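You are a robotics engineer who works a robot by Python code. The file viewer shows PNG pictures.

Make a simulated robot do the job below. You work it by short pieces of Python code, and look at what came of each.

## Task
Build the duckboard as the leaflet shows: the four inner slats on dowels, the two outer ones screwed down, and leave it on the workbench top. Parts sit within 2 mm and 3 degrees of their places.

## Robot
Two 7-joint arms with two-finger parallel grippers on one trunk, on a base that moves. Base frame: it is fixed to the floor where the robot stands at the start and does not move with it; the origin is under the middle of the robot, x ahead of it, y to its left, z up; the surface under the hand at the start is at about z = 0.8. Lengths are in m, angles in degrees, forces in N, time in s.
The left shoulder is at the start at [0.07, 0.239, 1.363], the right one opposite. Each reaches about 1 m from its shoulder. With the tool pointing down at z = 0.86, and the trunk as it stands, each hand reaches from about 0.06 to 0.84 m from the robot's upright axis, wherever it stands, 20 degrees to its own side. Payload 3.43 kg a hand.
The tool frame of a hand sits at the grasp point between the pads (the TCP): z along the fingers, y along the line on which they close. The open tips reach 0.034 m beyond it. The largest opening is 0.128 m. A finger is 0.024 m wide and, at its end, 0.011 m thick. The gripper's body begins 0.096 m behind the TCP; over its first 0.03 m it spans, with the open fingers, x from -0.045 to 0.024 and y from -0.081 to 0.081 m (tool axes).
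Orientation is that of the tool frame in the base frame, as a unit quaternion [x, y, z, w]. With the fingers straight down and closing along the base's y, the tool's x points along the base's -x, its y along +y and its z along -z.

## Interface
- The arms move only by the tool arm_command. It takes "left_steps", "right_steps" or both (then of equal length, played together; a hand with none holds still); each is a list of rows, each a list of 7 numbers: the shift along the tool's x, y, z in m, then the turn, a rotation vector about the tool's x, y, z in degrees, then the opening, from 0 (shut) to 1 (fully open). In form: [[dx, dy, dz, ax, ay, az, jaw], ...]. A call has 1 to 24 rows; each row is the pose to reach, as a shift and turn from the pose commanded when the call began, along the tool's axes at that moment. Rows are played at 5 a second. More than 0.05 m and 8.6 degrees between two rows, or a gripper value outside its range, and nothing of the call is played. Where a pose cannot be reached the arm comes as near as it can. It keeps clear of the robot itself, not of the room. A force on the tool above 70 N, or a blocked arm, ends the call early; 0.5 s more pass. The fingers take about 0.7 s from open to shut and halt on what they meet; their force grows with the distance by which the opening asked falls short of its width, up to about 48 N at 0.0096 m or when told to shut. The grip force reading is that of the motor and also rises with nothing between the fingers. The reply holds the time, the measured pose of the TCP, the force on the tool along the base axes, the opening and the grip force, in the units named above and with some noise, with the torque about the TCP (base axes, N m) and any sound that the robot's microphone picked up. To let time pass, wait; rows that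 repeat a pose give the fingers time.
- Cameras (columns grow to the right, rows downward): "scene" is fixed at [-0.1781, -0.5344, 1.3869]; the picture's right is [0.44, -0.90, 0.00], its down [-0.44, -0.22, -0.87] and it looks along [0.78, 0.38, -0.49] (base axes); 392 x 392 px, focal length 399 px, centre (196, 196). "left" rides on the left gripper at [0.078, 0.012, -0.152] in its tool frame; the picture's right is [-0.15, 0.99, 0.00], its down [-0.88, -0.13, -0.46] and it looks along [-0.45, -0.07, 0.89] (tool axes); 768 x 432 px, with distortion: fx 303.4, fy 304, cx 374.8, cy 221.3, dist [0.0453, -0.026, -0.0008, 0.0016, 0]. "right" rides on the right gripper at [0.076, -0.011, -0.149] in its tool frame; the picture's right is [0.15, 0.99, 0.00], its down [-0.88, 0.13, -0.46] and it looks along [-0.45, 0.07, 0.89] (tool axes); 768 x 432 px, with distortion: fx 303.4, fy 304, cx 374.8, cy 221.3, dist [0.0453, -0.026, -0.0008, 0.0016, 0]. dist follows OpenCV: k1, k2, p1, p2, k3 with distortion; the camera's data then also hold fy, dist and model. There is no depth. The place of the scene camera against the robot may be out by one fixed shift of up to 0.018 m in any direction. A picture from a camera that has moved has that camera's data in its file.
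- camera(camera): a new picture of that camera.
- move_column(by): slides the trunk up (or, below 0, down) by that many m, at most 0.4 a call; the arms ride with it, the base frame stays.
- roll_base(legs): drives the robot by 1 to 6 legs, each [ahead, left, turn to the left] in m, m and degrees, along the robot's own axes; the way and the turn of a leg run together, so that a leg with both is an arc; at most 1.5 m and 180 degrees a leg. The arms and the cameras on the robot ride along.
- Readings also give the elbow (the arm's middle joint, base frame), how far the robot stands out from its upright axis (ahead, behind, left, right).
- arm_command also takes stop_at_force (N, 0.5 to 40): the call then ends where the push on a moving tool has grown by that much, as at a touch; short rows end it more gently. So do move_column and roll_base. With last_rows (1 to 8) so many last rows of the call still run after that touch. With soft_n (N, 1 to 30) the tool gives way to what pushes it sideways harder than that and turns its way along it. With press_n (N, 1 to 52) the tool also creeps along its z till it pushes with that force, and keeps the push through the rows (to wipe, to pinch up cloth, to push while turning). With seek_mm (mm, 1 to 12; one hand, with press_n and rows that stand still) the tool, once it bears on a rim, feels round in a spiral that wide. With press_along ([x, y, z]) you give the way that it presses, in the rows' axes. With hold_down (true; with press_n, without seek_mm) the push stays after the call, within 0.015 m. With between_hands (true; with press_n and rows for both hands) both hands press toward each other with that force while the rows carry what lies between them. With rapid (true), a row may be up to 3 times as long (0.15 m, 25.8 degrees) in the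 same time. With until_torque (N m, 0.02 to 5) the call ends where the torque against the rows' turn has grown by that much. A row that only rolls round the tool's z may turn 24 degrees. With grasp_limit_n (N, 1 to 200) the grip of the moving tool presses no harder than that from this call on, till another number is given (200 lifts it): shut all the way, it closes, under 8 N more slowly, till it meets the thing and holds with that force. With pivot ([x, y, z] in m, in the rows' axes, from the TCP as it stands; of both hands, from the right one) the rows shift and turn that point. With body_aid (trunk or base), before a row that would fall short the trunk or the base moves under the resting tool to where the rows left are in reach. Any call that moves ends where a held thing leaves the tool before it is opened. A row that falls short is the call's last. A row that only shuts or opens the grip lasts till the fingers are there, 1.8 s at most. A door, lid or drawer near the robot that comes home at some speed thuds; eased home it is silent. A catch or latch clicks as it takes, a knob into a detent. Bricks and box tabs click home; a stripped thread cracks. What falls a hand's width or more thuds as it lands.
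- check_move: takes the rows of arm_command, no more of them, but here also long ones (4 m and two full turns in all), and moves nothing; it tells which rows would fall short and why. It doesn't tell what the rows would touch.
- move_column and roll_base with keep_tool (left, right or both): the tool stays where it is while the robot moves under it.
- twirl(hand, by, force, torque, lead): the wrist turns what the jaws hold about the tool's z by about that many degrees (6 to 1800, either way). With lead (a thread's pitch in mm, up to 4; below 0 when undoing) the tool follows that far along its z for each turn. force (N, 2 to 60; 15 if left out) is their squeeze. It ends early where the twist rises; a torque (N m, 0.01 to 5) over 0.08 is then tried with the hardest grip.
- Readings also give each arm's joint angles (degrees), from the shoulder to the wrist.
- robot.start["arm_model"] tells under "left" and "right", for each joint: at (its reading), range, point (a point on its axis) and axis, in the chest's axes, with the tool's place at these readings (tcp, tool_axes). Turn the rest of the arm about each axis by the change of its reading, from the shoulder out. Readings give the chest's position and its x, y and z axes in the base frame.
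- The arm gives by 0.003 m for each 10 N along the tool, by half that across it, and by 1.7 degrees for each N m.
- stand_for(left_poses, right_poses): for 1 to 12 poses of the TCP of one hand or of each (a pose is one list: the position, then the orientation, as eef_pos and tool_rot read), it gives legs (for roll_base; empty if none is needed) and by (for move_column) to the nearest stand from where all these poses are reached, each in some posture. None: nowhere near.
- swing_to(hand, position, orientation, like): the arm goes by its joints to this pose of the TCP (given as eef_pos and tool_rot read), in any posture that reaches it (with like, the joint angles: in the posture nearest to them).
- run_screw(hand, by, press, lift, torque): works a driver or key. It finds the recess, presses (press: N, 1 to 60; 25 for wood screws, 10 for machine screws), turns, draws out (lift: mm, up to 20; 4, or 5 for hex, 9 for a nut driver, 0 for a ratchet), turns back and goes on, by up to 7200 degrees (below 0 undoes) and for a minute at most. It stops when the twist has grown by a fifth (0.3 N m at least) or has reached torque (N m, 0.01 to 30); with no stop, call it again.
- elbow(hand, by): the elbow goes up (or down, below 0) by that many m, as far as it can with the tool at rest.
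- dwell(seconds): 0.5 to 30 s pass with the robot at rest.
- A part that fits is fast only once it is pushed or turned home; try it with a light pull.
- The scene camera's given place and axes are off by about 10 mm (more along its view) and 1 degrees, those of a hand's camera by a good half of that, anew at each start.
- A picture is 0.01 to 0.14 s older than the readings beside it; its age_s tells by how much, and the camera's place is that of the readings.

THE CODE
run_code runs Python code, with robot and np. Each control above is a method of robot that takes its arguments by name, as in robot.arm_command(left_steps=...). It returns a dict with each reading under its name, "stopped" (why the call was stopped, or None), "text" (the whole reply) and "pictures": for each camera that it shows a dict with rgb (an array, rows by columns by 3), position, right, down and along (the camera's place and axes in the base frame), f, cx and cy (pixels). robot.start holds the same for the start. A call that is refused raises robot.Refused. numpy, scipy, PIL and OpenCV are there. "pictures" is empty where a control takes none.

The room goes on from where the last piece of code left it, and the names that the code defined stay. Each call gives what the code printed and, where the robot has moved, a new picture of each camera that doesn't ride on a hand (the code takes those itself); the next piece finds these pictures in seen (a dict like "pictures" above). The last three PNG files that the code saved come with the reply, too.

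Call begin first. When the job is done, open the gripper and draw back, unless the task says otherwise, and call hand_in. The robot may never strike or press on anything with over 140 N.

Request:
begin()

```text
The code runs in /workdir/runs/start0.
clock: 0.0
left_eef_pos: [0.6327, 0.3496, 1.0532]
left_tool_rot: [0.001, 1.0, 0.0, 0.0]
left_wrist_force: [0.0, 0.0, 0.8]
left_wrist_torque: [-0.01, -0.01, 0.03]
left_width: 0.1276
left_gripper_force: 0.1
left_joint angles: [66.8, 49.0, -65.2, 94.2, 75.3, -97.5, 40.9]
left_elbow: [0.3555, 0.5451, 1.2562]
right_eef_pos: [0.5381, -0.2069, 1.1389]
right_tool_rot: [0.0, 1.0, 0.0, -0.001]
right_wrist_force: [0.1, -0.1, -0.2]
right_wrist_torque: [0.02, 0.02, -0.04]
right_width: 0.1281
right_gripper_force: 0.0
right_joint angles: [66.2, 38.5, -54.9, 116.6, -99.0, 115.3, -109.7]
right_elbow: [0.3977, -0.4858, 1.2386]
trunk travel left (down, up): [-0.843, 0.097]
robot x, y, heading: [0.0014, 0.0015, 0.0]
stands out: [0.688, 0.299, 0.628, 0.568]
chest position: [0.0046, 0.0005, 1.3622]
chest axes: [[1.0, 0.0, -0.0042], [0.0, 1.0, -0.0004], [0.0042, 0.0004, 1.0]]
at 0 s; pictures: scene
```

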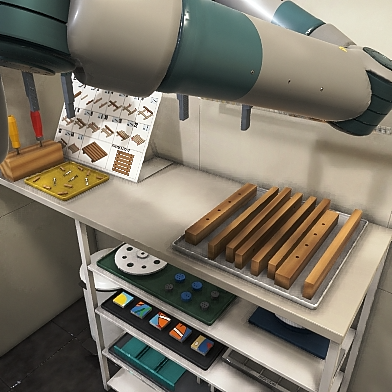

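```python
import numpy as np, cv2
from PIL import Image
print(robot.start.keys())
print(robot.start["arm_model"])
def save(p,name,scale=1):
    im=Image.fromarray(p['rgb'])
    if scale!=1: im=im.resize((int(im.width*scale),int(im.height*scale)),Image.LANCZOS)
    im.save(name)
for c in ['left','right','scene']:
    r=robot.camera(camera=c)
    p=r['pictures'][c]
    print(c,{k:v for k,v in p.items() if k!='rgb'})
    save(p,c+'.png',2 if c!='scene' else 3)
print(r.keys()); print(r['text'])
```

```text
dict_keys(['stopped', 'text', 'clock', 'left_eef_pos', 'left_tool_rot', 'left_wrist_force', 'left_wrist_torque', 'left_width', 'left_gripper_force', 'left_joint angles', 'left_elbow', 'right_eef_pos', 'right_tool_rot', 'right_wrist_force', 'right_wrist_torque', 'right_width', 'right_gripper_force', 'right_joint angles', 'right_elbow', 'trunk travel left (down, up)', 'robot x, y, heading', 'stands out', 'chest position', 'chest axes', 'pictures', 'arm_model'])
{'left': {'at': [66.76, 49.05, -65.23, 94.17, 75.3, -97.51, 40.87], 'range': [[-66.0, 170.0], [-23.0, 147.0], [-147.0, 147.0], [2.0, 144.0], [-164.0, 164.0], [-115.0, 115.0], [-172.0, 172.0]], 'point': [[0.0642, 0.1627, 0.0007], [0.0642, 0.2389, 0.0007], [0.1418, 0.3359, -0.0321], [0.3487, 0.543, -0.105], [0.4509, 0.4964, -0.0984], [0.6223, 0.3479, -0.0673], [0.6227, 0.3479, -0.1223]], 'axis': [[0.0, -1.0, -0.0004], [0.3907, -0.0004, 0.9205], [-0.6034, -0.7554, 0.2557], [-0.0635, -0.2742, -0.9596], [-0.749, 0.6485, -0.1357], [-0.654, -0.7565, -0.0051], [-0.0072, -0.0005, 1.0]], 'slides': [False, False, False, False, False, False, False], 'tcp': [0.624, 0.348, -0.3033], 'tool_axes': [[-1.0, -0.0004, -0.0072], [-0.0004, 1.0, 0.0005], [0.0072, 0.0005, -1.0]]}, 'right': {'at': [66.19, 38.55, -54.88, 116.64, -99.02, 115.3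, -109.72], 'range': [[-66.0, 170.0], [-23.0, 147.0], [-147.0, 147.0], [2.0, 144.0], [-164.0, 164.0], [-115.0, 115.0], [-172.0, 172.0]], 'point': [[0.0643, -0.1639, 0.0006], [0.0643, -0.24, 0.0005], [0.1564, -0.3201, -0.0397], [0.3941, -0.4861, -0.123], [0.4577, -0.4032, -0.0811], [0.5268, -0.2084, 0.0173], [0.5272, -0.2084, -0.0377]], 'axis': [[0.0, -1.0, -0.0004], [-0.3999, 0.0004, -0.9166], [0.7168, -0.623, -0.313], [-0.0015, -0.4503, 0.8929], [0.3018, 0.851, 0.4297], [-0.9413, 0.3374, -0.007], [0.0075, 0.0002, -1.0]], 'slides': [False, False, False, False, False, False, False], 'tcp': [0.5286, -0.2084, -0.2187], 'tool_axes': [[-1.0, -0.0001, -0.0075], [-0.0001, 1.0, 0.0002], [0.0075, 0.0002, -1.0]]}}
left {'position': array([0.5555, 0.3604, 1.2053]), 'right': array([1.454e-01, 9.894e-01, 6.000e-04]), 'down': array([ 0.8813, -0.1298,  0.4543]), 'along': array([ 0.4496, -0.0655, -0.8908]), 'f': 303.4, 'cx': 374.8, 'cy': 221.3, 'fy': 304.0, 'dist': array([ 0.0453, -0.026 , -0.0008,  0.0016,  0.    ]), 'model': 'radial', 'age_s': 0.114}
right {'position': array([ 0.462 , -0.2183,  1.2887]), 'right': array([-0.146 ,  0.9893, -0.0012]), 'down': array([0.8813, 0.1306, 0.4541]), 'along': array([ 0.4495,  0.0653, -0.8909]), 'f': 303.4, 'cx': 374.8, 'cy': 221.3, 'fy': 304.0, 'dist': array([ 0.0453, -0.026 , -0.0008,  0.0016,  0.    ]), 'model': 'radial', 'age_s': 0.138}
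scene {'position': array([-0.1781, -0.5344,  1.3869]), 'right': array([ 0.4398, -0.8981,  0.    ]), 'down': array([-0.4412, -0.2161, -0.871 ]), 'along': array([ 0.7822,  0.383 , -0.4913]), 'f': 398.7, 'cx': 196.0, 'cy': 196.0, 'age_s': 0.12}
dict_keys(['stopped', 'text', 'taken', 'pictures'])
taken
at 0 s; pictures: left.png, right.png, scene.png
```

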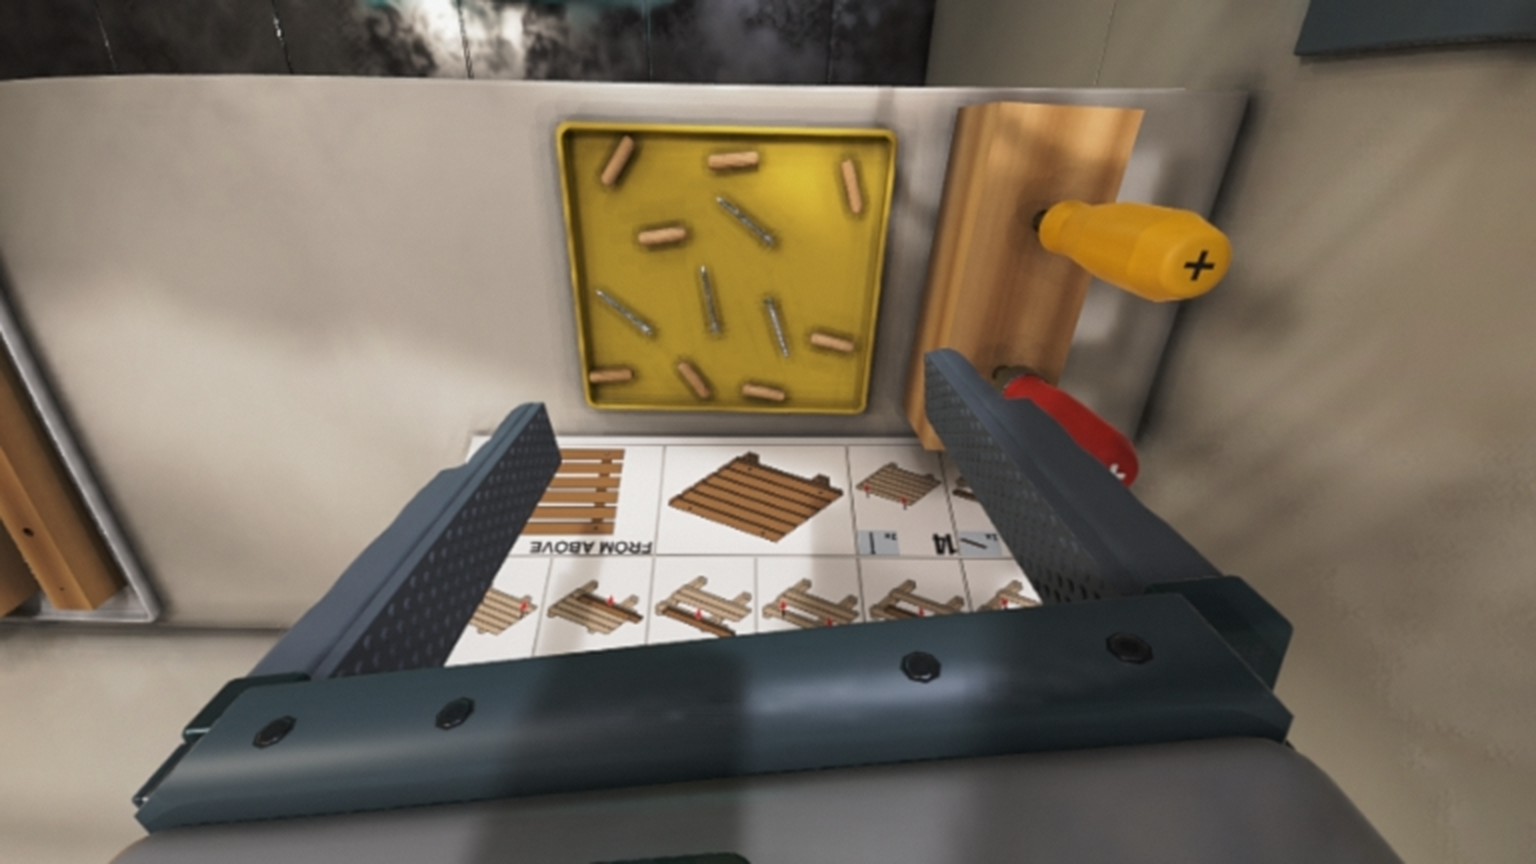

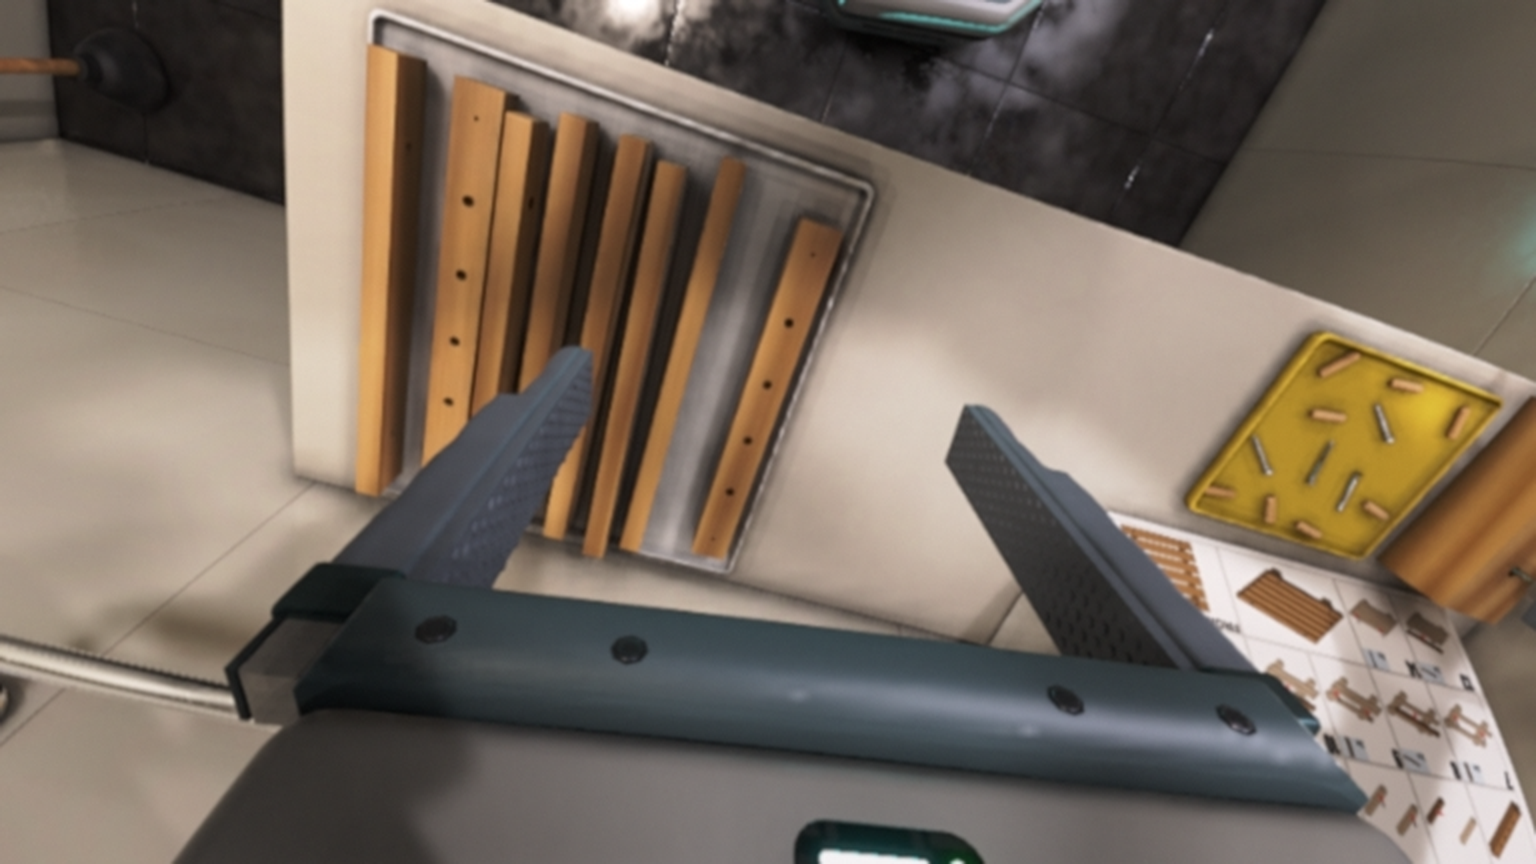

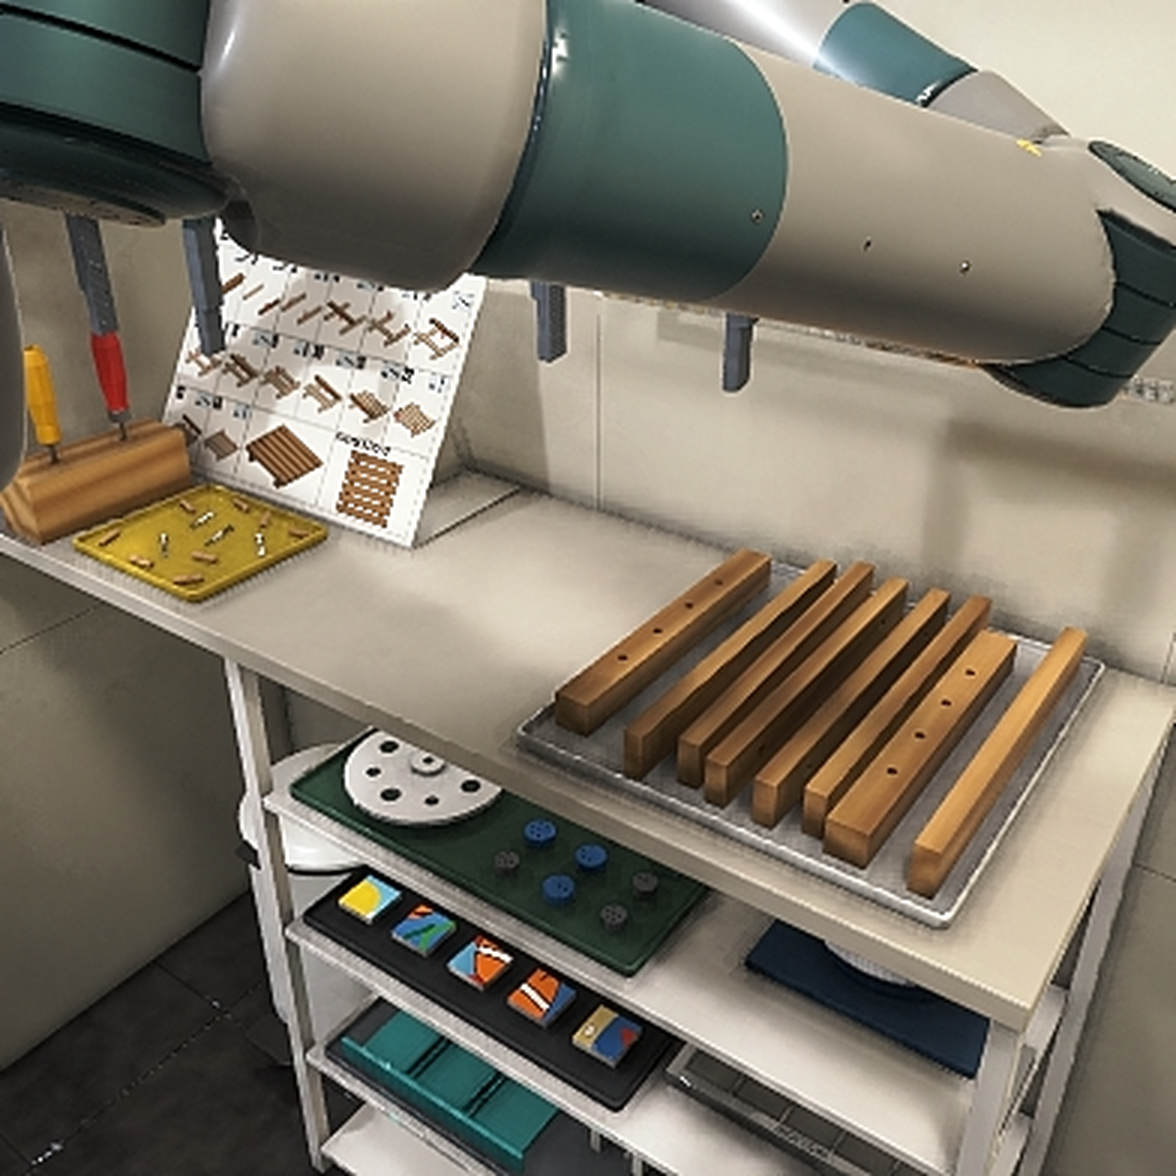

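```python
import os
print(os.getcwd())
src = r'''
import numpy as np, cv2, time, pickle
from PIL import Image, ImageDraw
from scipy.spatial.transform import Rotation as Rot, Slerp
np.set_printoptions(precision=4, suppress=True, linewidth=160)
ST={}
def upd(r):
    for k,v in r.items():
        if k not in ('pictures',): ST[k]=v
    return r
def pose(h):
    return np.array(ST[h+'_eef_pos'],float), Rot.from_quat(ST[h+'_tool_rot'])
JAW={'left':1.0,'right':1.0}
def Rdown(yaw=0.0):
    # fingers down; yaw about base z (deg); yaw 0: tool x = -X, y=+Y
    return Rot.from_euler('z',yaw,degrees=True)*Rot.from_quat([0,1,0,0])
def Rw(axis,deg):
    a={'x':[1,0,0],'y':[0,1,0],'z':[0,0,1]}[axis] if isinstance(axis,str) else axis
    a=np.array(a,float); a/=np.linalg.norm(a)
    return Rot.from_rotvec(a*np.radians(deg))
def mkrows(h,p1,R1,jaw=None,step=0.03,astep=7.0,hold=0,nmin=1):
    p0,R0=pose(h)
    if p1 is None: p1=p0
    if R1 is None: R1=R0
    d=R0.inv().apply(np.array(p1)-p0); rv=np.degrees((R0.inv()*R1).as_rotvec())
    n=int(max(nmin,np.ceil(np.linalg.norm(d)/step),np.ceil(np.linalg.norm(rv)/astep)))
    j=JAW[h] if jaw is None else jaw
    rows=[list(d*(i/n))+list(rv*(i/n))+[j] for i in range(1,n+1)]
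    rows+= [rows[-1]]*hold
    return [[float(x) for x in r] for r in rows]
def cmd(h,rows,**kw):
    r=robot.arm_command(**{h+'_steps':rows},**kw); upd(r); JAW[h]=rows[-1][6]
    if r['stopped']: print('STOPPED',h,r['stopped'])
    return r
def move(h,p1=None,R1=None,jaw=None,step=0.03,astep=7.0,hold=0,fine=0,**kw):
    p0,R0=pose(h)
    if p1 is None: p1=p0
    if R1 is None: R1=R0
    p1=np.array(p1,float)
    for it in range(8):
        rows=mkrows(h,p1,R1,jaw,step,astep,hold)
        last=len(rows)<=24
        r=cmd(h,rows[:24],**kw)
        if r['stopped'] or last: break
    for i in range(fine):
        if r['stopped']: break
        p,R=pose(h)
        if np.linalg.norm(p-p1)<0.0003 and (R.inv()*R1).magnitude()<np.radians(0.2): break
        r=cmd(h,mkrows(h,p1,R1,jaw,step,astep,1))
    p,R=pose(h)
    e=np.linalg.norm(p-p1); ea=np.degrees((R.inv()*R1).magnitude())
    if (e>0.004 or ea>1.5) and not kw.get('stop_at_force'): print('move off by',round(e,4),round(ea,1),'|',r['text'][-300:])
    return r
def rel(h,d,**kw):
    p,R=pose(h); return move(h,p+np.array(d),R,**kw)
def grip(h,jaw,n=2,**kw):
    return cmd(h,[[0,0,0,0,0,0,float(jaw)]]*n,**kw)
def check(h,p1,R1):
    rows=mkrows(h,p1,R1,step=0.1,astep=20)
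    r=robot.check_move(**{h+'_steps':rows[:24]}); return r['text']
def status(h):
    p,R=pose(h)
    print(h,'p',p,'z',R.apply([0,0,1]),'y',R.apply([0,1,0]),'F',ST[h+'_wrist_force'],'T',ST[h+'_wrist_torque'],'w',ST[h+'_width'],'gf',ST[h+'_gripper_force'],'q',ST[h+'_joint angles'],'t',ST.get('clock'))
SHOTS={}
def shot(c,name=None):
    if c!='scene': upd(robot.dwell(seconds=0.5))
    r=robot.camera(camera=c); p=dict(r['pictures'][c]); p['cam']=c
    if c!='scene':
        p['tp'],R=pose(c); p['tq']=R.as_quat()
    if name: SHOTS[name]=p; pickle.dump(p,open('shot_'+name+'.pkl','wb'))
    return p
def save(p,name,scale=2,box=None,rot=False,grid=0):
    a=p['rgb'] if isinstance(p,dict) else p
    im=Image.fromarray(a)
    x0=y0=0
    if box is not None:
        box=[int(round(b)) for b in box]; im=im.crop(box); x0,y0=box[:2]
    im=im.resize((int(im.width*scale),int(im.height*scale)),Image.BICUBIC)
    if grid:
        d=ImageDraw.Draw(im)
        for x in range(-(-x0//grid)*grid,x0+int(im.width/scale),grid):
            X=(x-x0+0.5)*scale; d.line([X,0,X,8],fill=(0,255,255)); d.text((X+2,8),str(x),fill=(0,255,255))
        for y in range(-(-y0//grid)*grid,y0+int(im.height/scale),grid):
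            Y=(y-y0+0.5)*scale; d.line([0,Y,8,Y],fill=(0,255,255)); d.text((10,Y-4),str(y),fill=(0,255,255))
    if rot: im=im.rotate(180)
    im.save(name)
'''
open('lib.py','w').write(src); exec(src)
upd(robot.start)
def camray0(p,u,v):
    K=np.array([[p['f'],0,p['cx']],[0,p.get('fy',p['f']),p['cy']],[0,0,1]])
    xy=cv2.undistortPoints(np.array([[[u,v]]],float),K,p.get('dist',np.zeros(5)))[0,0]
    d=p['right']*xy[0]+p['down']*xy[1]+p['along']; return p['position'],d/np.linalg.norm(d)
def onz0(p,u,v,z):
    o,d=camray0(p,u,v); return o+d*(z-o[2])/d[2]
L=shot('left','L0'); Rr=shot('right','R0'); S=shot('scene','S0')
for n,(u,v) in dict(leafA=(236,218),leafB=(465,220),trayA=(280,62),trayB=(447,65),trayC=(432,206),trayD=(295,204),edge=(10,41),edge2=(620,45),back=(100,315)).items(): print(n,onz0(L,u,v,0.8))
for n,(u,v) in dict(t1=(187,5),t2=(437,93),t3=(365,287),c=(147,238),back=(490,322),y1=(660,167)).items(): print(n,onz0(Rr,u,v,0.8))
```

```text
/workdir/runs/start0
leafA [0.7258 0.1281 0.8   ]
leafB [0.7787 0.464  0.8   ]
trayA [0.5382 0.2511 0.8   ]
trayB [0.5698 0.4445 0.8   ]
trayC [0.7486 0.4169 0.8   ]
trayD [0.7163 0.22   0.8   ]
edge [ 0.4688 -0.0536  0.8   ]
edge2 [0.5796 0.6389 0.8   ]
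back [ 0.8726 -0.1709  0.8   ]
t1 [ 0.4311 -0.473   0.8   ]
t2 [ 0.4855 -0.1229  0.8   ]
t3 [ 0.8591 -0.1805  0.8   ]
c [ 0.8043 -0.5915  0.8   ]
back [0.9119 0.0971 0.8   ]
y1 [0.5437 0.2598 0.8   ]
at 1 s; pictures: scene
```

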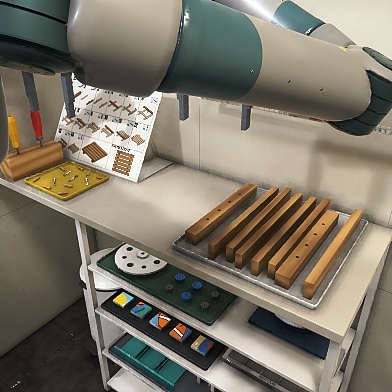

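```python
Rv=Rw('z',-9)*Rw('y',-45)*Rdown(0)
print(Rv.apply([0,0,1]))
print(check('left',[0.66,0.30,1.06],Rv))
move('left',[0.66,0.30,1.06],Rv); status('left')
p=shot('left','leaf1'); save(p,'a.png',2,rot=True)
```

```text
[ 0.6984 -0.1106 -0.7071]
every row is in reach
STOPPED left stopped in row 4 (left hand): the arm was blocked (forearm on something outside); the commanded pose is now the measured one
move off by 0.0373 33.6 | out: [0.665, 0.299, 0.641, 0.57]
chest position: [0.0044, -0.0013, 1.3632]
chest axes: [[1.0, 0.0003, -0.0036], [-0.0003, 1.0, 0.0014], [0.0036, -0.0014, 1.0]]
stops so far: 1
stopped in row 4 (left hand): the arm was blocked (forearm on something outside); the commanded pose is now the measured one
left p [0.6406 0.3316 1.0556] z [ 0.2086 -0.0161 -0.9779] y [ 0.041   0.9991 -0.0077] F [-0.2, 0.3, -0.4] T [0.01, -0.03, -0.01] w 0.1276 gf 0.1 q [63.8, 52.0, -64.0, 103.2, 67.4, -88.8, 43.6] t 2.2
at 3 s; pictures: scene, a.png
```

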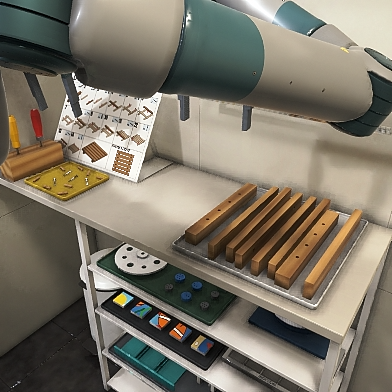

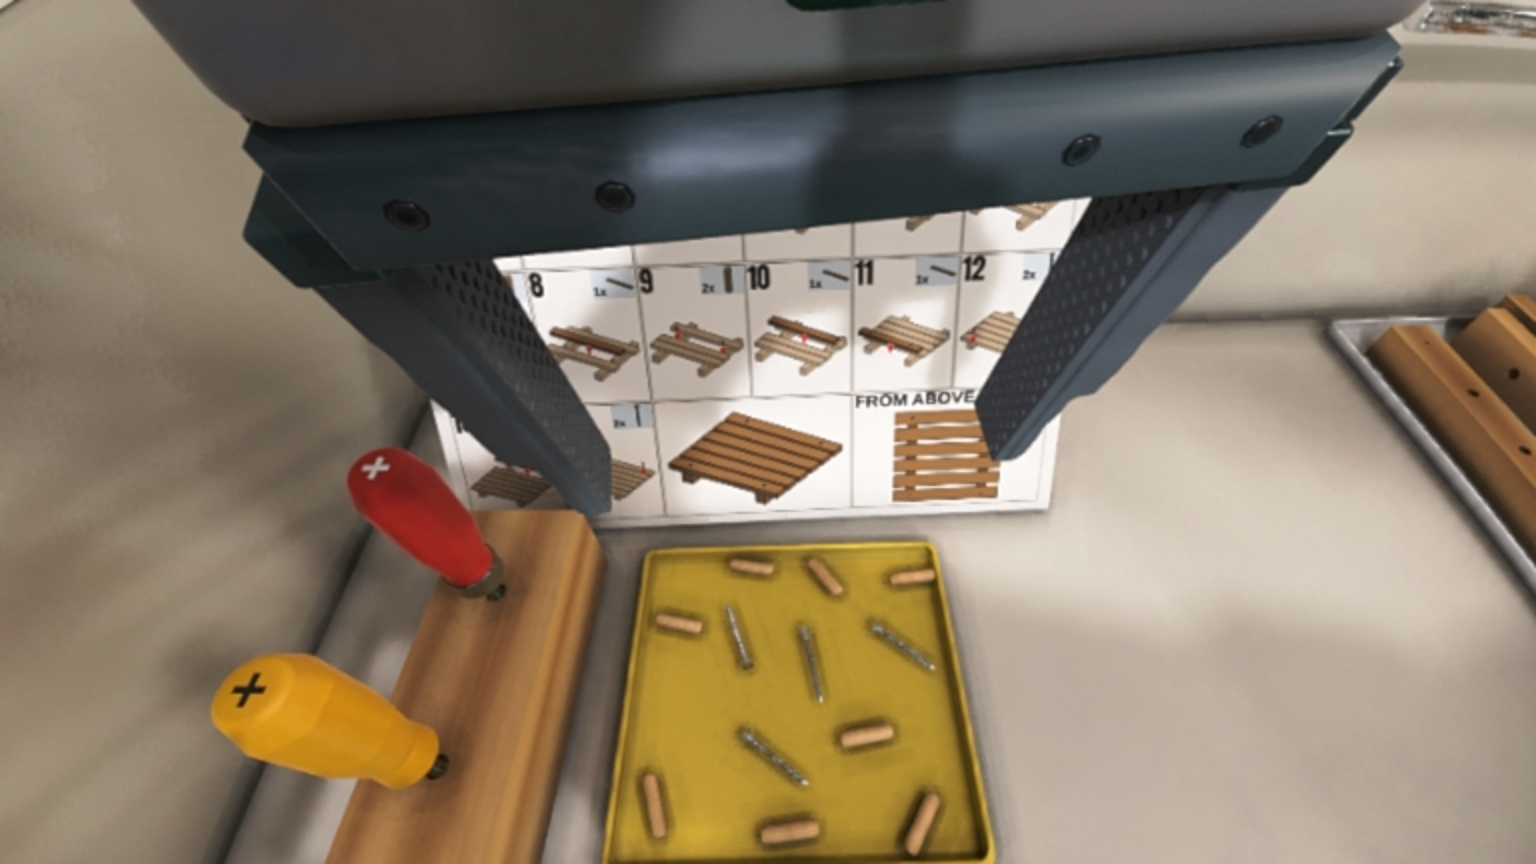

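```python
print(ST['left_elbow'],ST['stands out'])
r=upd(robot.elbow(hand='left',by=-0.08)); print(r['text'])
for n,(u,v) in dict(plunger=(62,36),floorwall1=(30,68),floorwall2=(140,102),corner=(25,0),lw1=(590,122),lw2=(662,0)).items(): print(n,onz0(Rr,u,v,0.0))
for n,(u,v) in dict(lw1=(463,42),lw2=(468,0)).items(): print(n,onz0(L,u,v,0.0))
for n,(u,v) in dict(lw1=(625,47),lw2=(570,215)).items(): print(n,onz0(L,u,v,0.8))
```

```text
[0.3323, 0.5572, 1.2487] [0.664, 0.299, 0.641, 0.57]
clock: 3.6
left_eef_pos: [0.6398, 0.3322, 1.0568]
left_tool_rot: [0.023, 0.994, -0.007, 0.105]
left_wrist_force: [-0.1, 0.1, 0.4]
left_wrist_torque: [-0.04, 0.0, 0.0]
left_width: 0.1276
left_gripper_force: 0.0
left_joint angles: [61.5, 51.3, -60.3, 103.5, 66.3, -90.8, 42.9]
left_elbow: [0.3305, 0.5554, 1.2383]
left hand out of reach, approached as far as the arm can: row 1
right_eef_pos: [0.5387, -0.2097, 1.1387]
right_tool_rot: [0.0, 1.0, 0.0, -0.001]
right_wrist_force: [-0.4, -0.9, -0.1]
right_wrist_torque: [0.01, 0.01, -0.01]
right_width: 0.1281
right_gripper_force: 0.2
right_joint angles: [66.2, 38.5, -54.9, 116.5, -99.0, 115.3, -109.8]
right_elbow: [0.4009, -0.4871, 1.2383]
the left forearm leant on something, up to 29 N
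trunk travel left (down, up): [-0.843, 0.097]
robot x, y, heading: [0.0014, 0.0015, 0.0]
stands out: [0.664, 0.299, 0.639, 0.57]
chest position: [0.0064, -0.0031, 1.3626]
chest axes: [[1.0, -0.0001, -0.004], [0.0001, 1.0, 0.0014], [0.004, -0.0014, 1.0]]
stops so far: 2
stopped (left hand): the arm was blocked (forearm on something outside); the commanded pose is now the measured one
plunger [ 0.5368 -1.3556  0.    ]
floorwall1 [ 0.6623 -1.5126  0.    ]
floorwall2 [ 0.7293 -1.113   0.    ]
corner [ 0.433  -1.4698  0.    ]
lw1 [0.5438 0.6639 0.    ]
lw2 [0.1268 0.7245 0.    ]
lw1 [0.5363 0.6661 0.    ]
lw2 [0.423  0.6826 0.    ]
lw1 [0.5825 0.645  0.8   ]
lw2 [0.7928 0.6144 0.8   ]
at 4 s; pictures: scene
```

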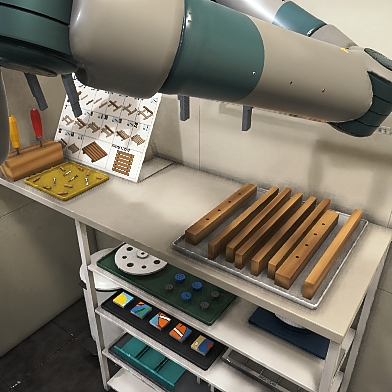

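```python
r=upd(robot.roll_base(legs=[[-0.012,-0.08,0]])); print(r['text'])
Rv=Rw('z',80)*Rw('y',-45)*Rdown(0)
print(check('right',[0.50,-0.22,1.2],Rv))
```

```text
clock: 5.5
left_eef_pos: [0.6287, 0.2566, 1.0558]
left_tool_rot: [0.021, 0.994, -0.007, 0.105]
left_wrist_force: [0.4, -0.2, -1.2]
left_wrist_torque: [-0.02, -0.03, 0.01]
left_width: 0.1276
left_gripper_force: 0.0
left_joint angles: [61.6, 51.2, -60.4, 103.2, 66.4, -90.9, 42.8]
left_elbow: [0.3202, 0.4769, 1.2414]
right_eef_pos: [0.5267, -0.2857, 1.1394]
right_tool_rot: [0.0, 1.0, -0.001, -0.001]
right_wrist_force: [0.6, 1.3, 0.3]
right_wrist_torque: [-0.01, 0.02, 0.0]
right_width: 0.1281
right_gripper_force: 0.1
right_joint angles: [66.3, 38.5, -54.9, 116.5, -99.0, 115.4, -109.8]
right_elbow: [0.3853, -0.5671, 1.2349]
the left forearm leant on something, up to 12 N
trunk travel left (down, up): [-0.843, 0.097]
robot x, y, heading: [-0.0103, -0.0788, 0.0]
stands out: [0.665, 0.299, 0.643, 0.567]
chest position: [-0.0051, -0.0779, 1.3627]
chest axes: [[1.0, 0.0002, -0.0043], [-0.0002, 1.0, -0.0016], [0.0043, 0.0016, 1.0]]
stops so far: 2
right hand would fall short: row 5 (row 5: joint 7 at its end (1 is at the shoulder); short by 0.017 m and 19.0 degrees; another posture of the arm reaches the last pose; with body_aid the robot looks for a place from which the rows are in reach)
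at 5 s; pictures: scene
```

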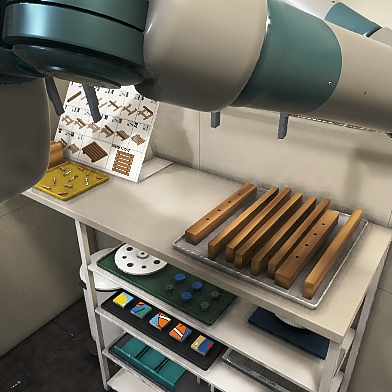

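```python
src2=r'''
from scipy.optimize import least_squares
AM=robot.start['arm_model']
def chest():
    return np.array(ST['chest position'],float), np.array(ST['chest axes'],float).T
def fk(h,q,ch=None):
    m=AM[h]; R=np.eye(3); t=np.zeros(3); pts=[]
    for i in range(7):
        P=np.array(m['point'][i]); a=np.array(m['axis'][i]); a=a/np.linalg.norm(a)
        pts.append(R@P+t)
        Ri=Rot.from_rotvec(a*np.radians(q[i]-m['at'][i])).as_matrix()
        t=R@(P-Ri@P)+t; R=R@Ri
    p=R@np.array(m['tcp'])+t; Rt=R@np.array(m['tool_axes']).T
    c,C=chest() if ch is None else ch
    return C@p+c, Rot.from_matrix(C@Rt), np.array(pts)@C.T+c
def ik(h,p,R,q0=None,ch=None,w=0.002):
    q0=np.array(ST[h+'_joint angles'] if q0 is None else q0,float)
    rg=np.array(AM[h]['range']); q0=np.clip(q0,rg[:,0]+1,rg[:,1]-1)
    def f(q):
        pp,RR,_=fk(h,q,ch)
        return np.r_[(pp-p)*100,(R.inv()*RR).as_rotvec()*20,(q-q0)*w]
    s=least_squares(f,q0,bounds=(rg[:,0]+0.5,rg[:,1]-0.5))
    pp,RR,pts=fk(h,s.x,ch)
    return s.x,np.linalg.norm(pp-p),np.degrees((R.inv()*RR).magnitude()),pts
'''
open('lib2.py','w').write(src2); exec(src2)
for h in ['left','right']:
    p,R,pts=fk(h,ST[h+'_joint angles']); print(p,pose(h)[0],np.degrees((R.inv()*pose(h)[1]).as_rotvec()),pts[3],ST[h+'_elbow'])
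for yaw in [50,60,70]:
    Rv=Rw('z',yaw)*Rw('y',-45)*Rdown(0)
    print(yaw,check('right',[0.50,-0.25,1.16],Rv)); print(ik('right',np.array([0.5,-0.25,1.16]),Rv))
```

```text
[0.6259 0.2547 1.059 ] [0.6287 0.2566 1.0558] [-0.0669  0.1676 -0.0134] [0.3223 0.4769 1.2384] [0.3202, 0.4769, 1.2414]
[ 0.5232 -0.2868  1.1427] [ 0.5267 -0.2857  1.1394] [-0.0483  0.2816  0.0326] [ 0.389  -0.5638  1.2393] [0.3853, -0.5671, 1.2349]
50 every row is in reach
(array([  48.9296,   58.1458,  -46.5639,  138.873 , -114.819 ,   67.3927, -158.2899]), np.float64(7.484964035020062e-06), np.float64(0.004352007971215326), array([[ 0.0592, -0.2418,  1.3633],
       [ 0.0592, -0.3179,  1.3633],
       [ 0.1104, -0.4271,  1.3189],
       [ 0.2596, -0.6694,  1.2189],
       [ 0.3233, -0.5821,  1.2503],
       [ 0.3927, -0.3778,  1.3269],
       [ 0.4177, -0.348 ,  1.288 ]]))
60 every row is in reach
(array([  60.943 ,   63.3002,  -61.4698,  134.2763, -103.7223,   55.5939, -171.5   ]), np.float64(2.486813160873005e-05), np.float64(0.01577356203760398), array([[ 0.0592, -0.2418,  1.3633],
       [ 0.0592, -0.3179,  1.3633],
       [ 0.1097, -0.4327,  1.3354],
       [ 0.2575, -0.6878,  1.2715],
       [ 0.3288, -0.602 ,  1.2863],
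       [ 0.4165, -0.3945,  1.3269],
       [ 0.4359, -0.3608,  1.288 ]]))
70 right hand would fall short: row 5 (row 5: joint 7 at its end (1 is at the shoulder); short by 0.006 m and 10.0 degrees; another posture of the arm reaches the last pose; with body_aid the robot looks for a place from which the rows are in reach)
(array([ 127.1705,   52.9829, -146.5   ,  132.1574,  -99.3208,   12.4229, -171.5   ]), np.float64(0.005182259255246338), np.float64(3.289561972689689), array([[ 0.0592, -0.2418,  1.3633],
       [ 0.0593, -0.3179,  1.3633],
       [ 0.121 , -0.4204,  1.4102],
       [ 0.2928, -0.6489,  1.5066],
       [ 0.3566, -0.5767,  1.4484],
       [ 0.428 , -0.3977,  1.3248],
       [ 0.4442, -0.3623,  1.2859]]))
at 5 s; pictures: scene
```

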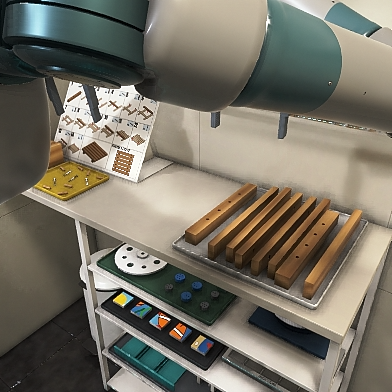

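```python
Rv=Rw('z',55)*Rw('y',-50)*Rdown(0)
move('right',[0.52,-0.22,1.16],Rv); status('right')
p=shot('right','room1'); save(p,'a.png',2,rot=True)
```

```text
right p [ 0.5193 -0.2203  1.1595] z [ 0.4441  0.6275 -0.6396] y [-0.8163  0.5777 -0.0001] F [0.0, -0.2, -0.4] T [-0.02, -0.01, -0.01] w 0.1281 gf 0.0 q [55.9, 58.3, -57.5, 135.7, -115.6, 55.7, -160.7] t 8.8
at 9 s; pictures: scene, a.png
```

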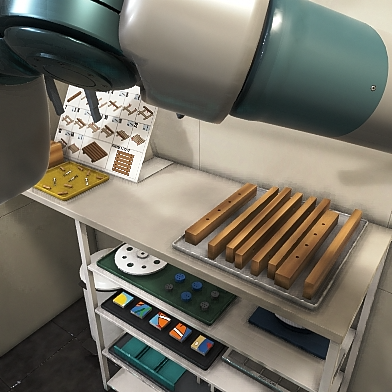

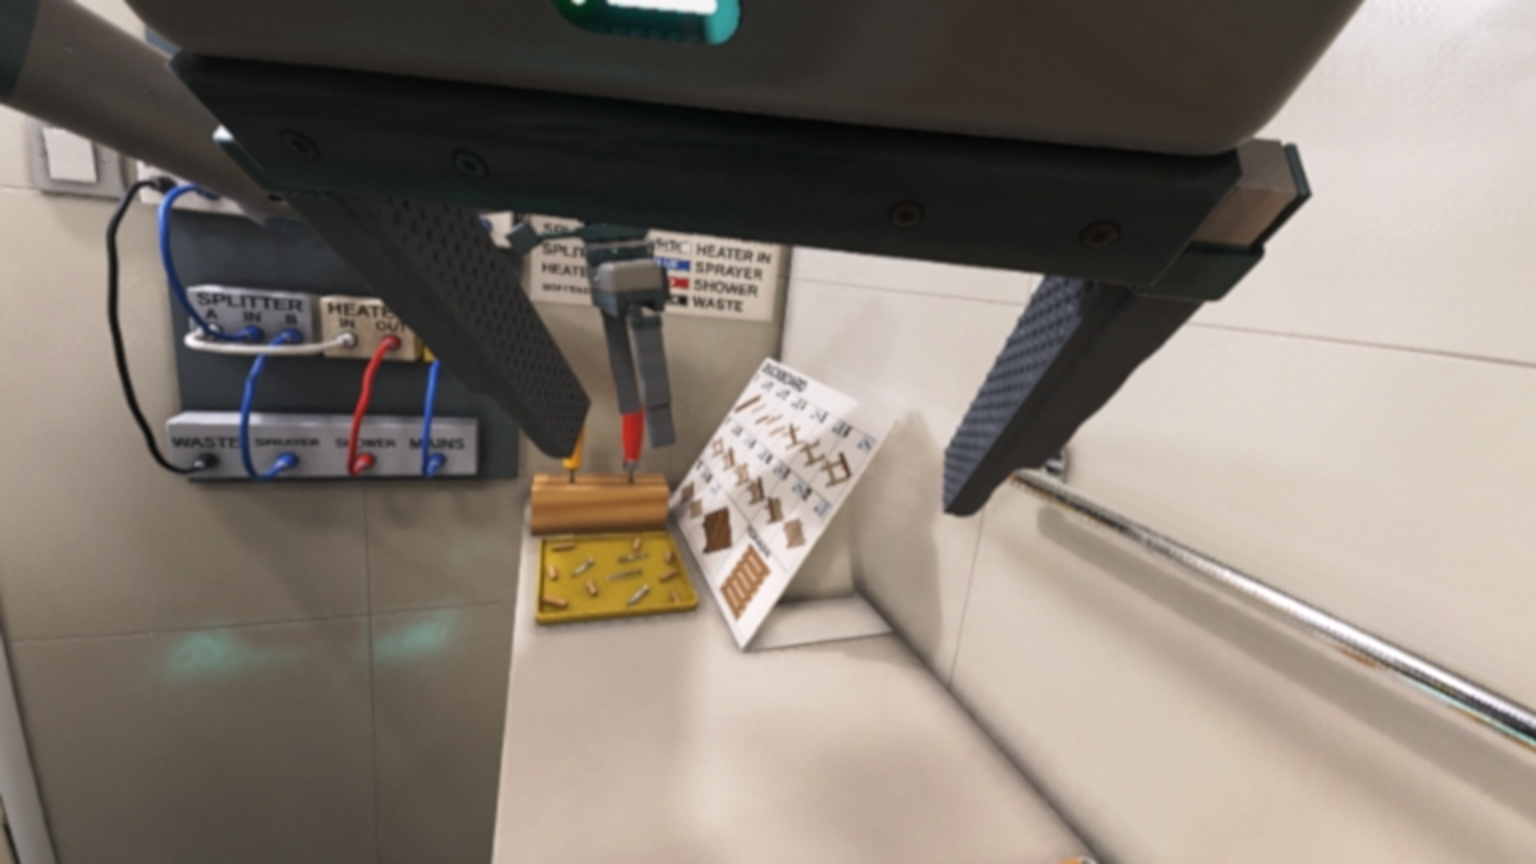

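```python
p=SHOTS['room1']
def unrot(x,y): return ((1536-x)/2-0.5,(864-y)/2-0.5)
def plane(p,a,b):
    o,d1=camray0(p,*a); o,d2=camray0(p,*b); n=np.cross(d1,d2); n/=np.linalg.norm(n); return n,n@o
n1,c1=plane(p,unrot(1030,482),unrot(1530,718)); n2,c2=plane(S,(620/3,298/3),(1170/3,390/3))
for y in [0.0,-0.3]:
    print(np.linalg.solve(np.array([n1,n2,[0,1,0]]),[c1,c2,y]))
for n,xy in dict(backcorner=(857,592),back2=(1100,858),front=(492,860),front2=(525,510),leafA=(745,650),leafback=(890,632)).items(): print(n,onz0(p,*unrot(*xy),0.8))
move('right',[0.52,-0.25,1.12],Rdown(0)); status('right')
r=upd(robot.roll_base(legs=[[0,0,-9]])); print(r['text'])
```

```text
[0.775  0.     1.0934]
[ 0.5899 -0.3     1.1448]
backcorner [0.9319 0.2207 0.8   ]
back2 [ 0.8713 -0.1711  0.8   ]
front [0.4704 0.0085 0.8   ]
front2 [0.568  0.6124 0.8   ]
leafA [0.7314 0.1569 0.8   ]
leafback [0.913 0.128 0.8  ]
right p [ 0.5196 -0.2516  1.1211] z [ 0.    -0.002 -1.   ] y [-0.006  1.    -0.002] F [-0.6, -0.4, 0.4] T [-0.02, 0.03, 0.02] w 0.1281 gf 0.1 q [79.6, 39.4, -76.2, 117.1, -94.2, 100.1, -103.9] t 12.8
clock: 14.3
left_eef_pos: [0.6734, 0.1501, 1.0561]
left_tool_rot: [0.099, 0.989, -0.016, 0.105]
left_wrist_force: [-0.3, -0.4, -0.2]
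left_wrist_torque: [0.04, -0.01, 0.01]
left_width: 0.1276
left_gripper_force: 0.1
left_joint angles: [61.9, 51.2, -60.3, 103.3, 66.6, -91.2, 42.9]
left_elbow: [0.4052, 0.4183, 1.2365]
right_eef_pos: [0.4859, -0.3335, 1.1215]
right_tool_rot: [0.076, 0.997, -0.002, 0.0]
right_wrist_force: [1.0, 0.2, 0.4]
right_wrist_torque: [-0.01, 0.01, 0.03]
right_width: 0.1281
right_gripper_force: 0.2
right_joint angles: [79.6, 39.4, -76.2, 117.1, -94.3, 100.1, -103.9]
right_elbow: [0.3239, -0.6247, 1.3046]
trunk travel left (down, up): [-0.839, 0.101]
robot x, y, heading: [-0.0117, -0.0785, -8.9]
stands out: [0.665, 0.299, 0.641, 0.563]
chest position: [-0.0058, -0.0806, 1.359]
chest axes: [[0.9877, -0.1563, -0.0042], [0.1563, 0.9877, 0.0], [0.0041, -0.0007, 1.0]]
stops so far: 2
at 14 s; pictures: scene
```

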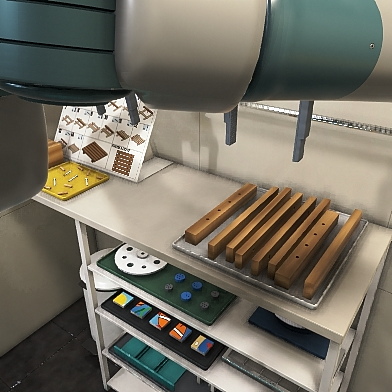

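```python
src3=r'''
RB=Rot.from_euler('z',9.0,degrees=True); MB=RB.as_matrix()
def upd(r):
    for k,v in r.items():
        if k=='pictures': continue
        if v is not None and (k.endswith('_eef_pos') or k.endswith('_wrist_force') or k.endswith('_wrist_torque') or k.endswith('_elbow') or k=='chest position'):
            v=MB@np.array(v,float)
        elif k.endswith('_tool_rot'): v=(RB*Rot.from_quat(v)).as_quat()
        elif k=='chest axes': v=np.array(v,float)@MB.T
        ST[k]=v
    return r
def toB(p):
    p=dict(p)
    if not p.get('B'):
        for k in ('position','right','down','along','tp'):
            if k in p: p[k]=MB@np.array(p[k])
        if 'tq' in p: p['tq']=(RB*Rot.from_quat(p['tq'])).as_quat()
        p['B']=True
    return p
def shot(c,name=None):
    if c!='scene': upd(robot.dwell(seconds=0.5))
    r=robot.camera(camera=c); p=toB(r['pictures'][c]); p['cam']=c
    if c!='scene':
        p['tp'],R=pose(c); p['tq']=R.as_quat()
    if name: SHOTS[name]=p; pickle.dump(p,open('shot_'+name+'.pkl','wb'))
    return p
def status(h):
    p,R=pose(h)
    print(h,'p',p,'z',R.apply([0,0,1]).round(3),'y',R.apply([0,1,0]).round(3),'F',np.round(ST[h+'_wrist_force'],1),'T',np.round(ST[h+'_wrist_torque'],2),'w',ST[h+'_width'],'gf',ST[h+'_gripper_force'],'q',ST[h+'_joint angles'],'elb',np.round(ST[h+'_elbow'],3),'t',ST.get('clock'))
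def swing(h,p,R,like=None):
    kw={} if like is None else dict(like=[float(x) for x in like])
    r=robot.swing_to(hand=h,position=[float(x) for x in MB.T@np.array(p)],orientation=[float(x) for x in (RB.inv()*R).as_quat()],**kw); upd(r)
    if r['stopped']: print('STOPPED',r['stopped'])
    return r
'''
open('lib3.py','w').write(src3); exec(src3)
for k in list(SHOTS): SHOTS[k]=toB(SHOTS[k])
upd(robot.dwell(seconds=0.5)); status('left'); status('right')
p=SHOTS['room1']; S=SHOTS['S0']
n1,c1=plane(p,unrot(1030,482),unrot(1530,718)); n2,c2=plane(S,(620/3,298/3),(1170/3,390/3))
print(n1,n2)
for y in [0.1,-0.3]:
    print(np.linalg.solve(np.array([n1,[1,0,0],[0,1,0]]),[c1,0.83,y]),np.linalg.solve(np.array([n2,[1,0,0],[0,1,0]]),[c2,0.83,y]))
L=SHOTS['L0'];Rr=SHOTS['R0']
for n,(u,v) in dict(leafA=(236,218),leafB=(465,220),trayA=(280,62),trayB=(447,65),trayC=(432,206),trayD=(295,204),edge=(10,41),edge2=(620,45),back=(100,315)).items(): print(n,onz0(L,u,v,0.8))
for n,(u,v) in dict(t1=(187,5),t2=(437,93),t3=(365,287),c=(147,238),back=(490,322),y1=(660,167)).items(): print(n,onz0(Rr,u,v,0.8))
Rv=Rw('y',-45)*Rdown(0)
print(ik('left',np.array([0.66,0.38,1.04]),Rv))
```

```text
left p [0.6409 0.2547 1.0556] z [ 0.21  -0.02  -0.977] y [ 0.042  0.999 -0.011] F [ 0.6  0.1 -0.2] T [-0.    0.03 -0.02] w 0.1276 gf 0.0 q [61.9, 51.2, -60.3, 103.3, 66.6, -91.2, 42.9] elb [0.335 0.477 1.236] t 14.8
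right p [ 0.5326 -0.2518  1.1206] z [ 0.    -0.004 -1.   ] y [-0.005  1.    -0.004] F [ 0.   0.5 -0.3] T [0.01 0.01 0.  ] w 0.1281 gf 0.1 q [79.6, 39.5, -76.2, 117.1, -94.3, 100.1, -103.9] elb [ 0.418 -0.566  1.305] t 14.8
[-0.3436 -0.0046 -0.9391] [-0.3087 -0.021  -0.9509]
[0.83   0.1    1.0699] [0.83   0.1    1.0729]
[ 0.83   -0.3     1.0719] [ 0.83   -0.3     1.0818]
leafA [0.6968 0.24   0.8   ]
leafB [0.6965 0.58   0.8   ]
trayA [0.4923 0.3322 0.8   ]
trayB [0.4933 0.5281 0.8   ]
trayC [0.6742 0.5289 0.8   ]
trayD [0.6731 0.3294 0.8   ]
edge [0.4714 0.0204 0.8   ]
edge2 [0.4725 0.7218 0.8   ]
back [ 0.8886 -0.0322  0.8   ]
t1 [ 0.4998 -0.3997  0.8   ]
t2 [ 0.4987 -0.0454  0.8   ]
t3 [ 0.8768 -0.0439  0.8   ]
c [ 0.8869 -0.4584  0.8   ]
back [0.8855 0.2385 0.8   ]
y1 [0.4963 0.3417 0.8   ]
(array([ 44.1609,  69.559 , -56.7807, 109.2384,  40.3312, -50.7532,  48.9799]), np.float64(4.42782209944903e-06), np.float64(0.0033268592881210597), array([[0.0692, 0.0828, 1.3595],
       [0.0691, 0.159 , 1.3594],
       [0.1005, 0.2794, 1.3273],
       [0.204 , 0.551 , 1.2462],
       [0.3085, 0.5138, 1.2271],
       [0.4931, 0.38  , 1.2069],
       [0.532 , 0.38  , 1.168 ]]))
at 15 s; pictures: scene
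```

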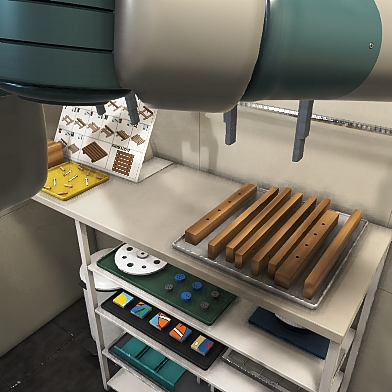

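```python
Rv=Rw('z',8)*Rw('y',-45)*Rdown(0)
print(ik('left',np.array([0.68,0.33,1.04]),Rv)[3][3])
move('left',[0.66,0.29,1.05],Rw('y',-28)*Rdown(0)); status('left')
move('left',[0.68,0.33,1.04],Rv); status('left')
p=shot('left','leaf2'); save(p,'a.png',2,rot=True)
```

```text
[0.2507 0.5181 1.2086]
left p [0.6586 0.2878 1.0524] z [ 0.465 -0.004 -0.885] y [ 0.006  1.    -0.001] F [ 0.   0.  -1.1] T [ 0.01 -0.03  0.  ] w 0.1276 gf 0.0 q [55.6, 57.5, -58.4, 109.4, 53.7, -77.6, 46.4] elb [0.29  0.505 1.232] t 16.6
left p [0.6803 0.3319 1.0398] z [ 0.7    0.103 -0.707] y [-0.146  0.989  0.   ] F [ 0.2  0.2 -0.2] T [-0.    0.02 -0.01] w 0.1276 gf 0.1 q [45.9, 61.0, -56.3, 112.0, 30.8, -65.7, 60.9] elb [0.249 0.524 1.213] t 17.7
at 18 s; pictures: scene, a.png
```

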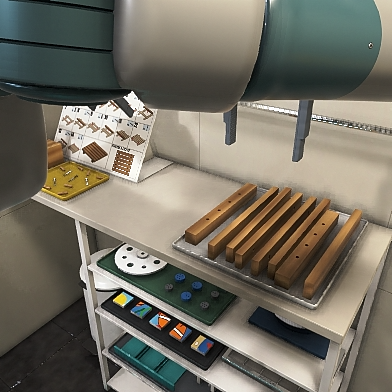

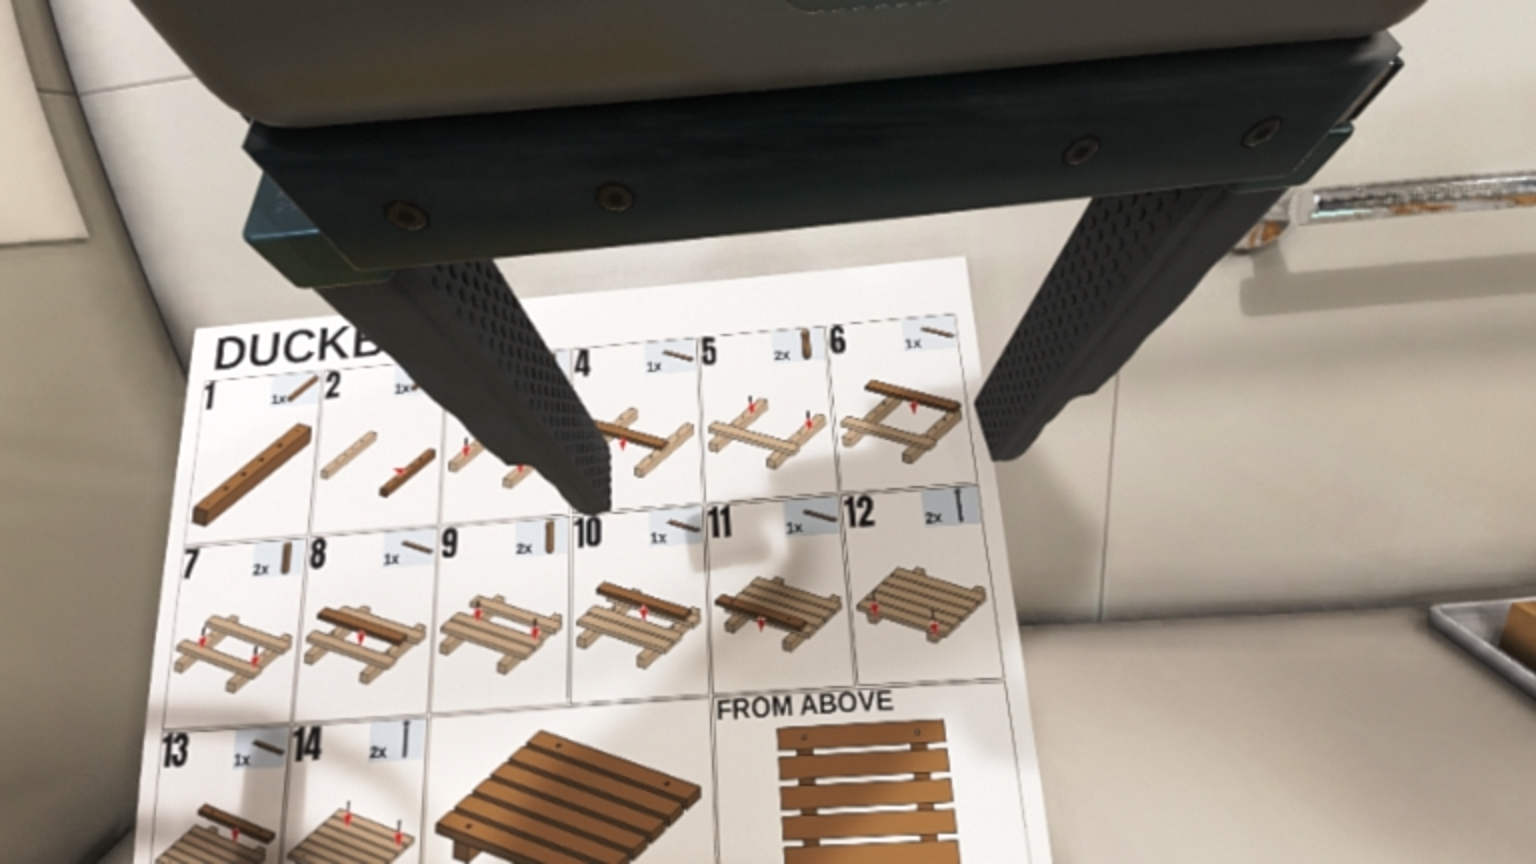

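```python
move('left',[0.70,0.36,1.09],Rw('z',12)*Rw('y',-45)*Rdown(0)); status('left')
p=shot('left','leaf3'); save(p,'a.png',3,box=(150,0,650,300),rot=True)
move('left',[0.68,0.30,0.95],Rw('z',0)*Rw('y',-40)*Rdown(0)); status('left')
p=shot('left','leaf4'); save(p,'b.png',3,box=(150,0,650,300),rot=True)
```

```text
left p [0.7019 0.3584 1.0906] z [ 0.695  0.143 -0.705] y [-0.204  0.979 -0.003] F [0.1 0.  0.5] T [ 0.02 -0.01  0.  ] w 0.1276 gf 0.1 q [51.0, 61.2, -53.8, 109.3, 36.2, -69.9, 57.9] elb [0.262 0.524 1.232] t 19.4
left p [0.6779 0.3012 0.949 ] z [ 0.645 -0.002 -0.765] y [0.004 1.    0.001] F [-0.8 -0.7 -0.2] T [-0.02 -0.03 -0.02] w 0.1276 gf 0.1 q [42.6, 57.1, -61.0, 104.6, 32.1, -56.2, 53.4] elb [0.256 0.505 1.18 ] t 21.6
at 22 s; pictures: scene, a.png, b.png
```

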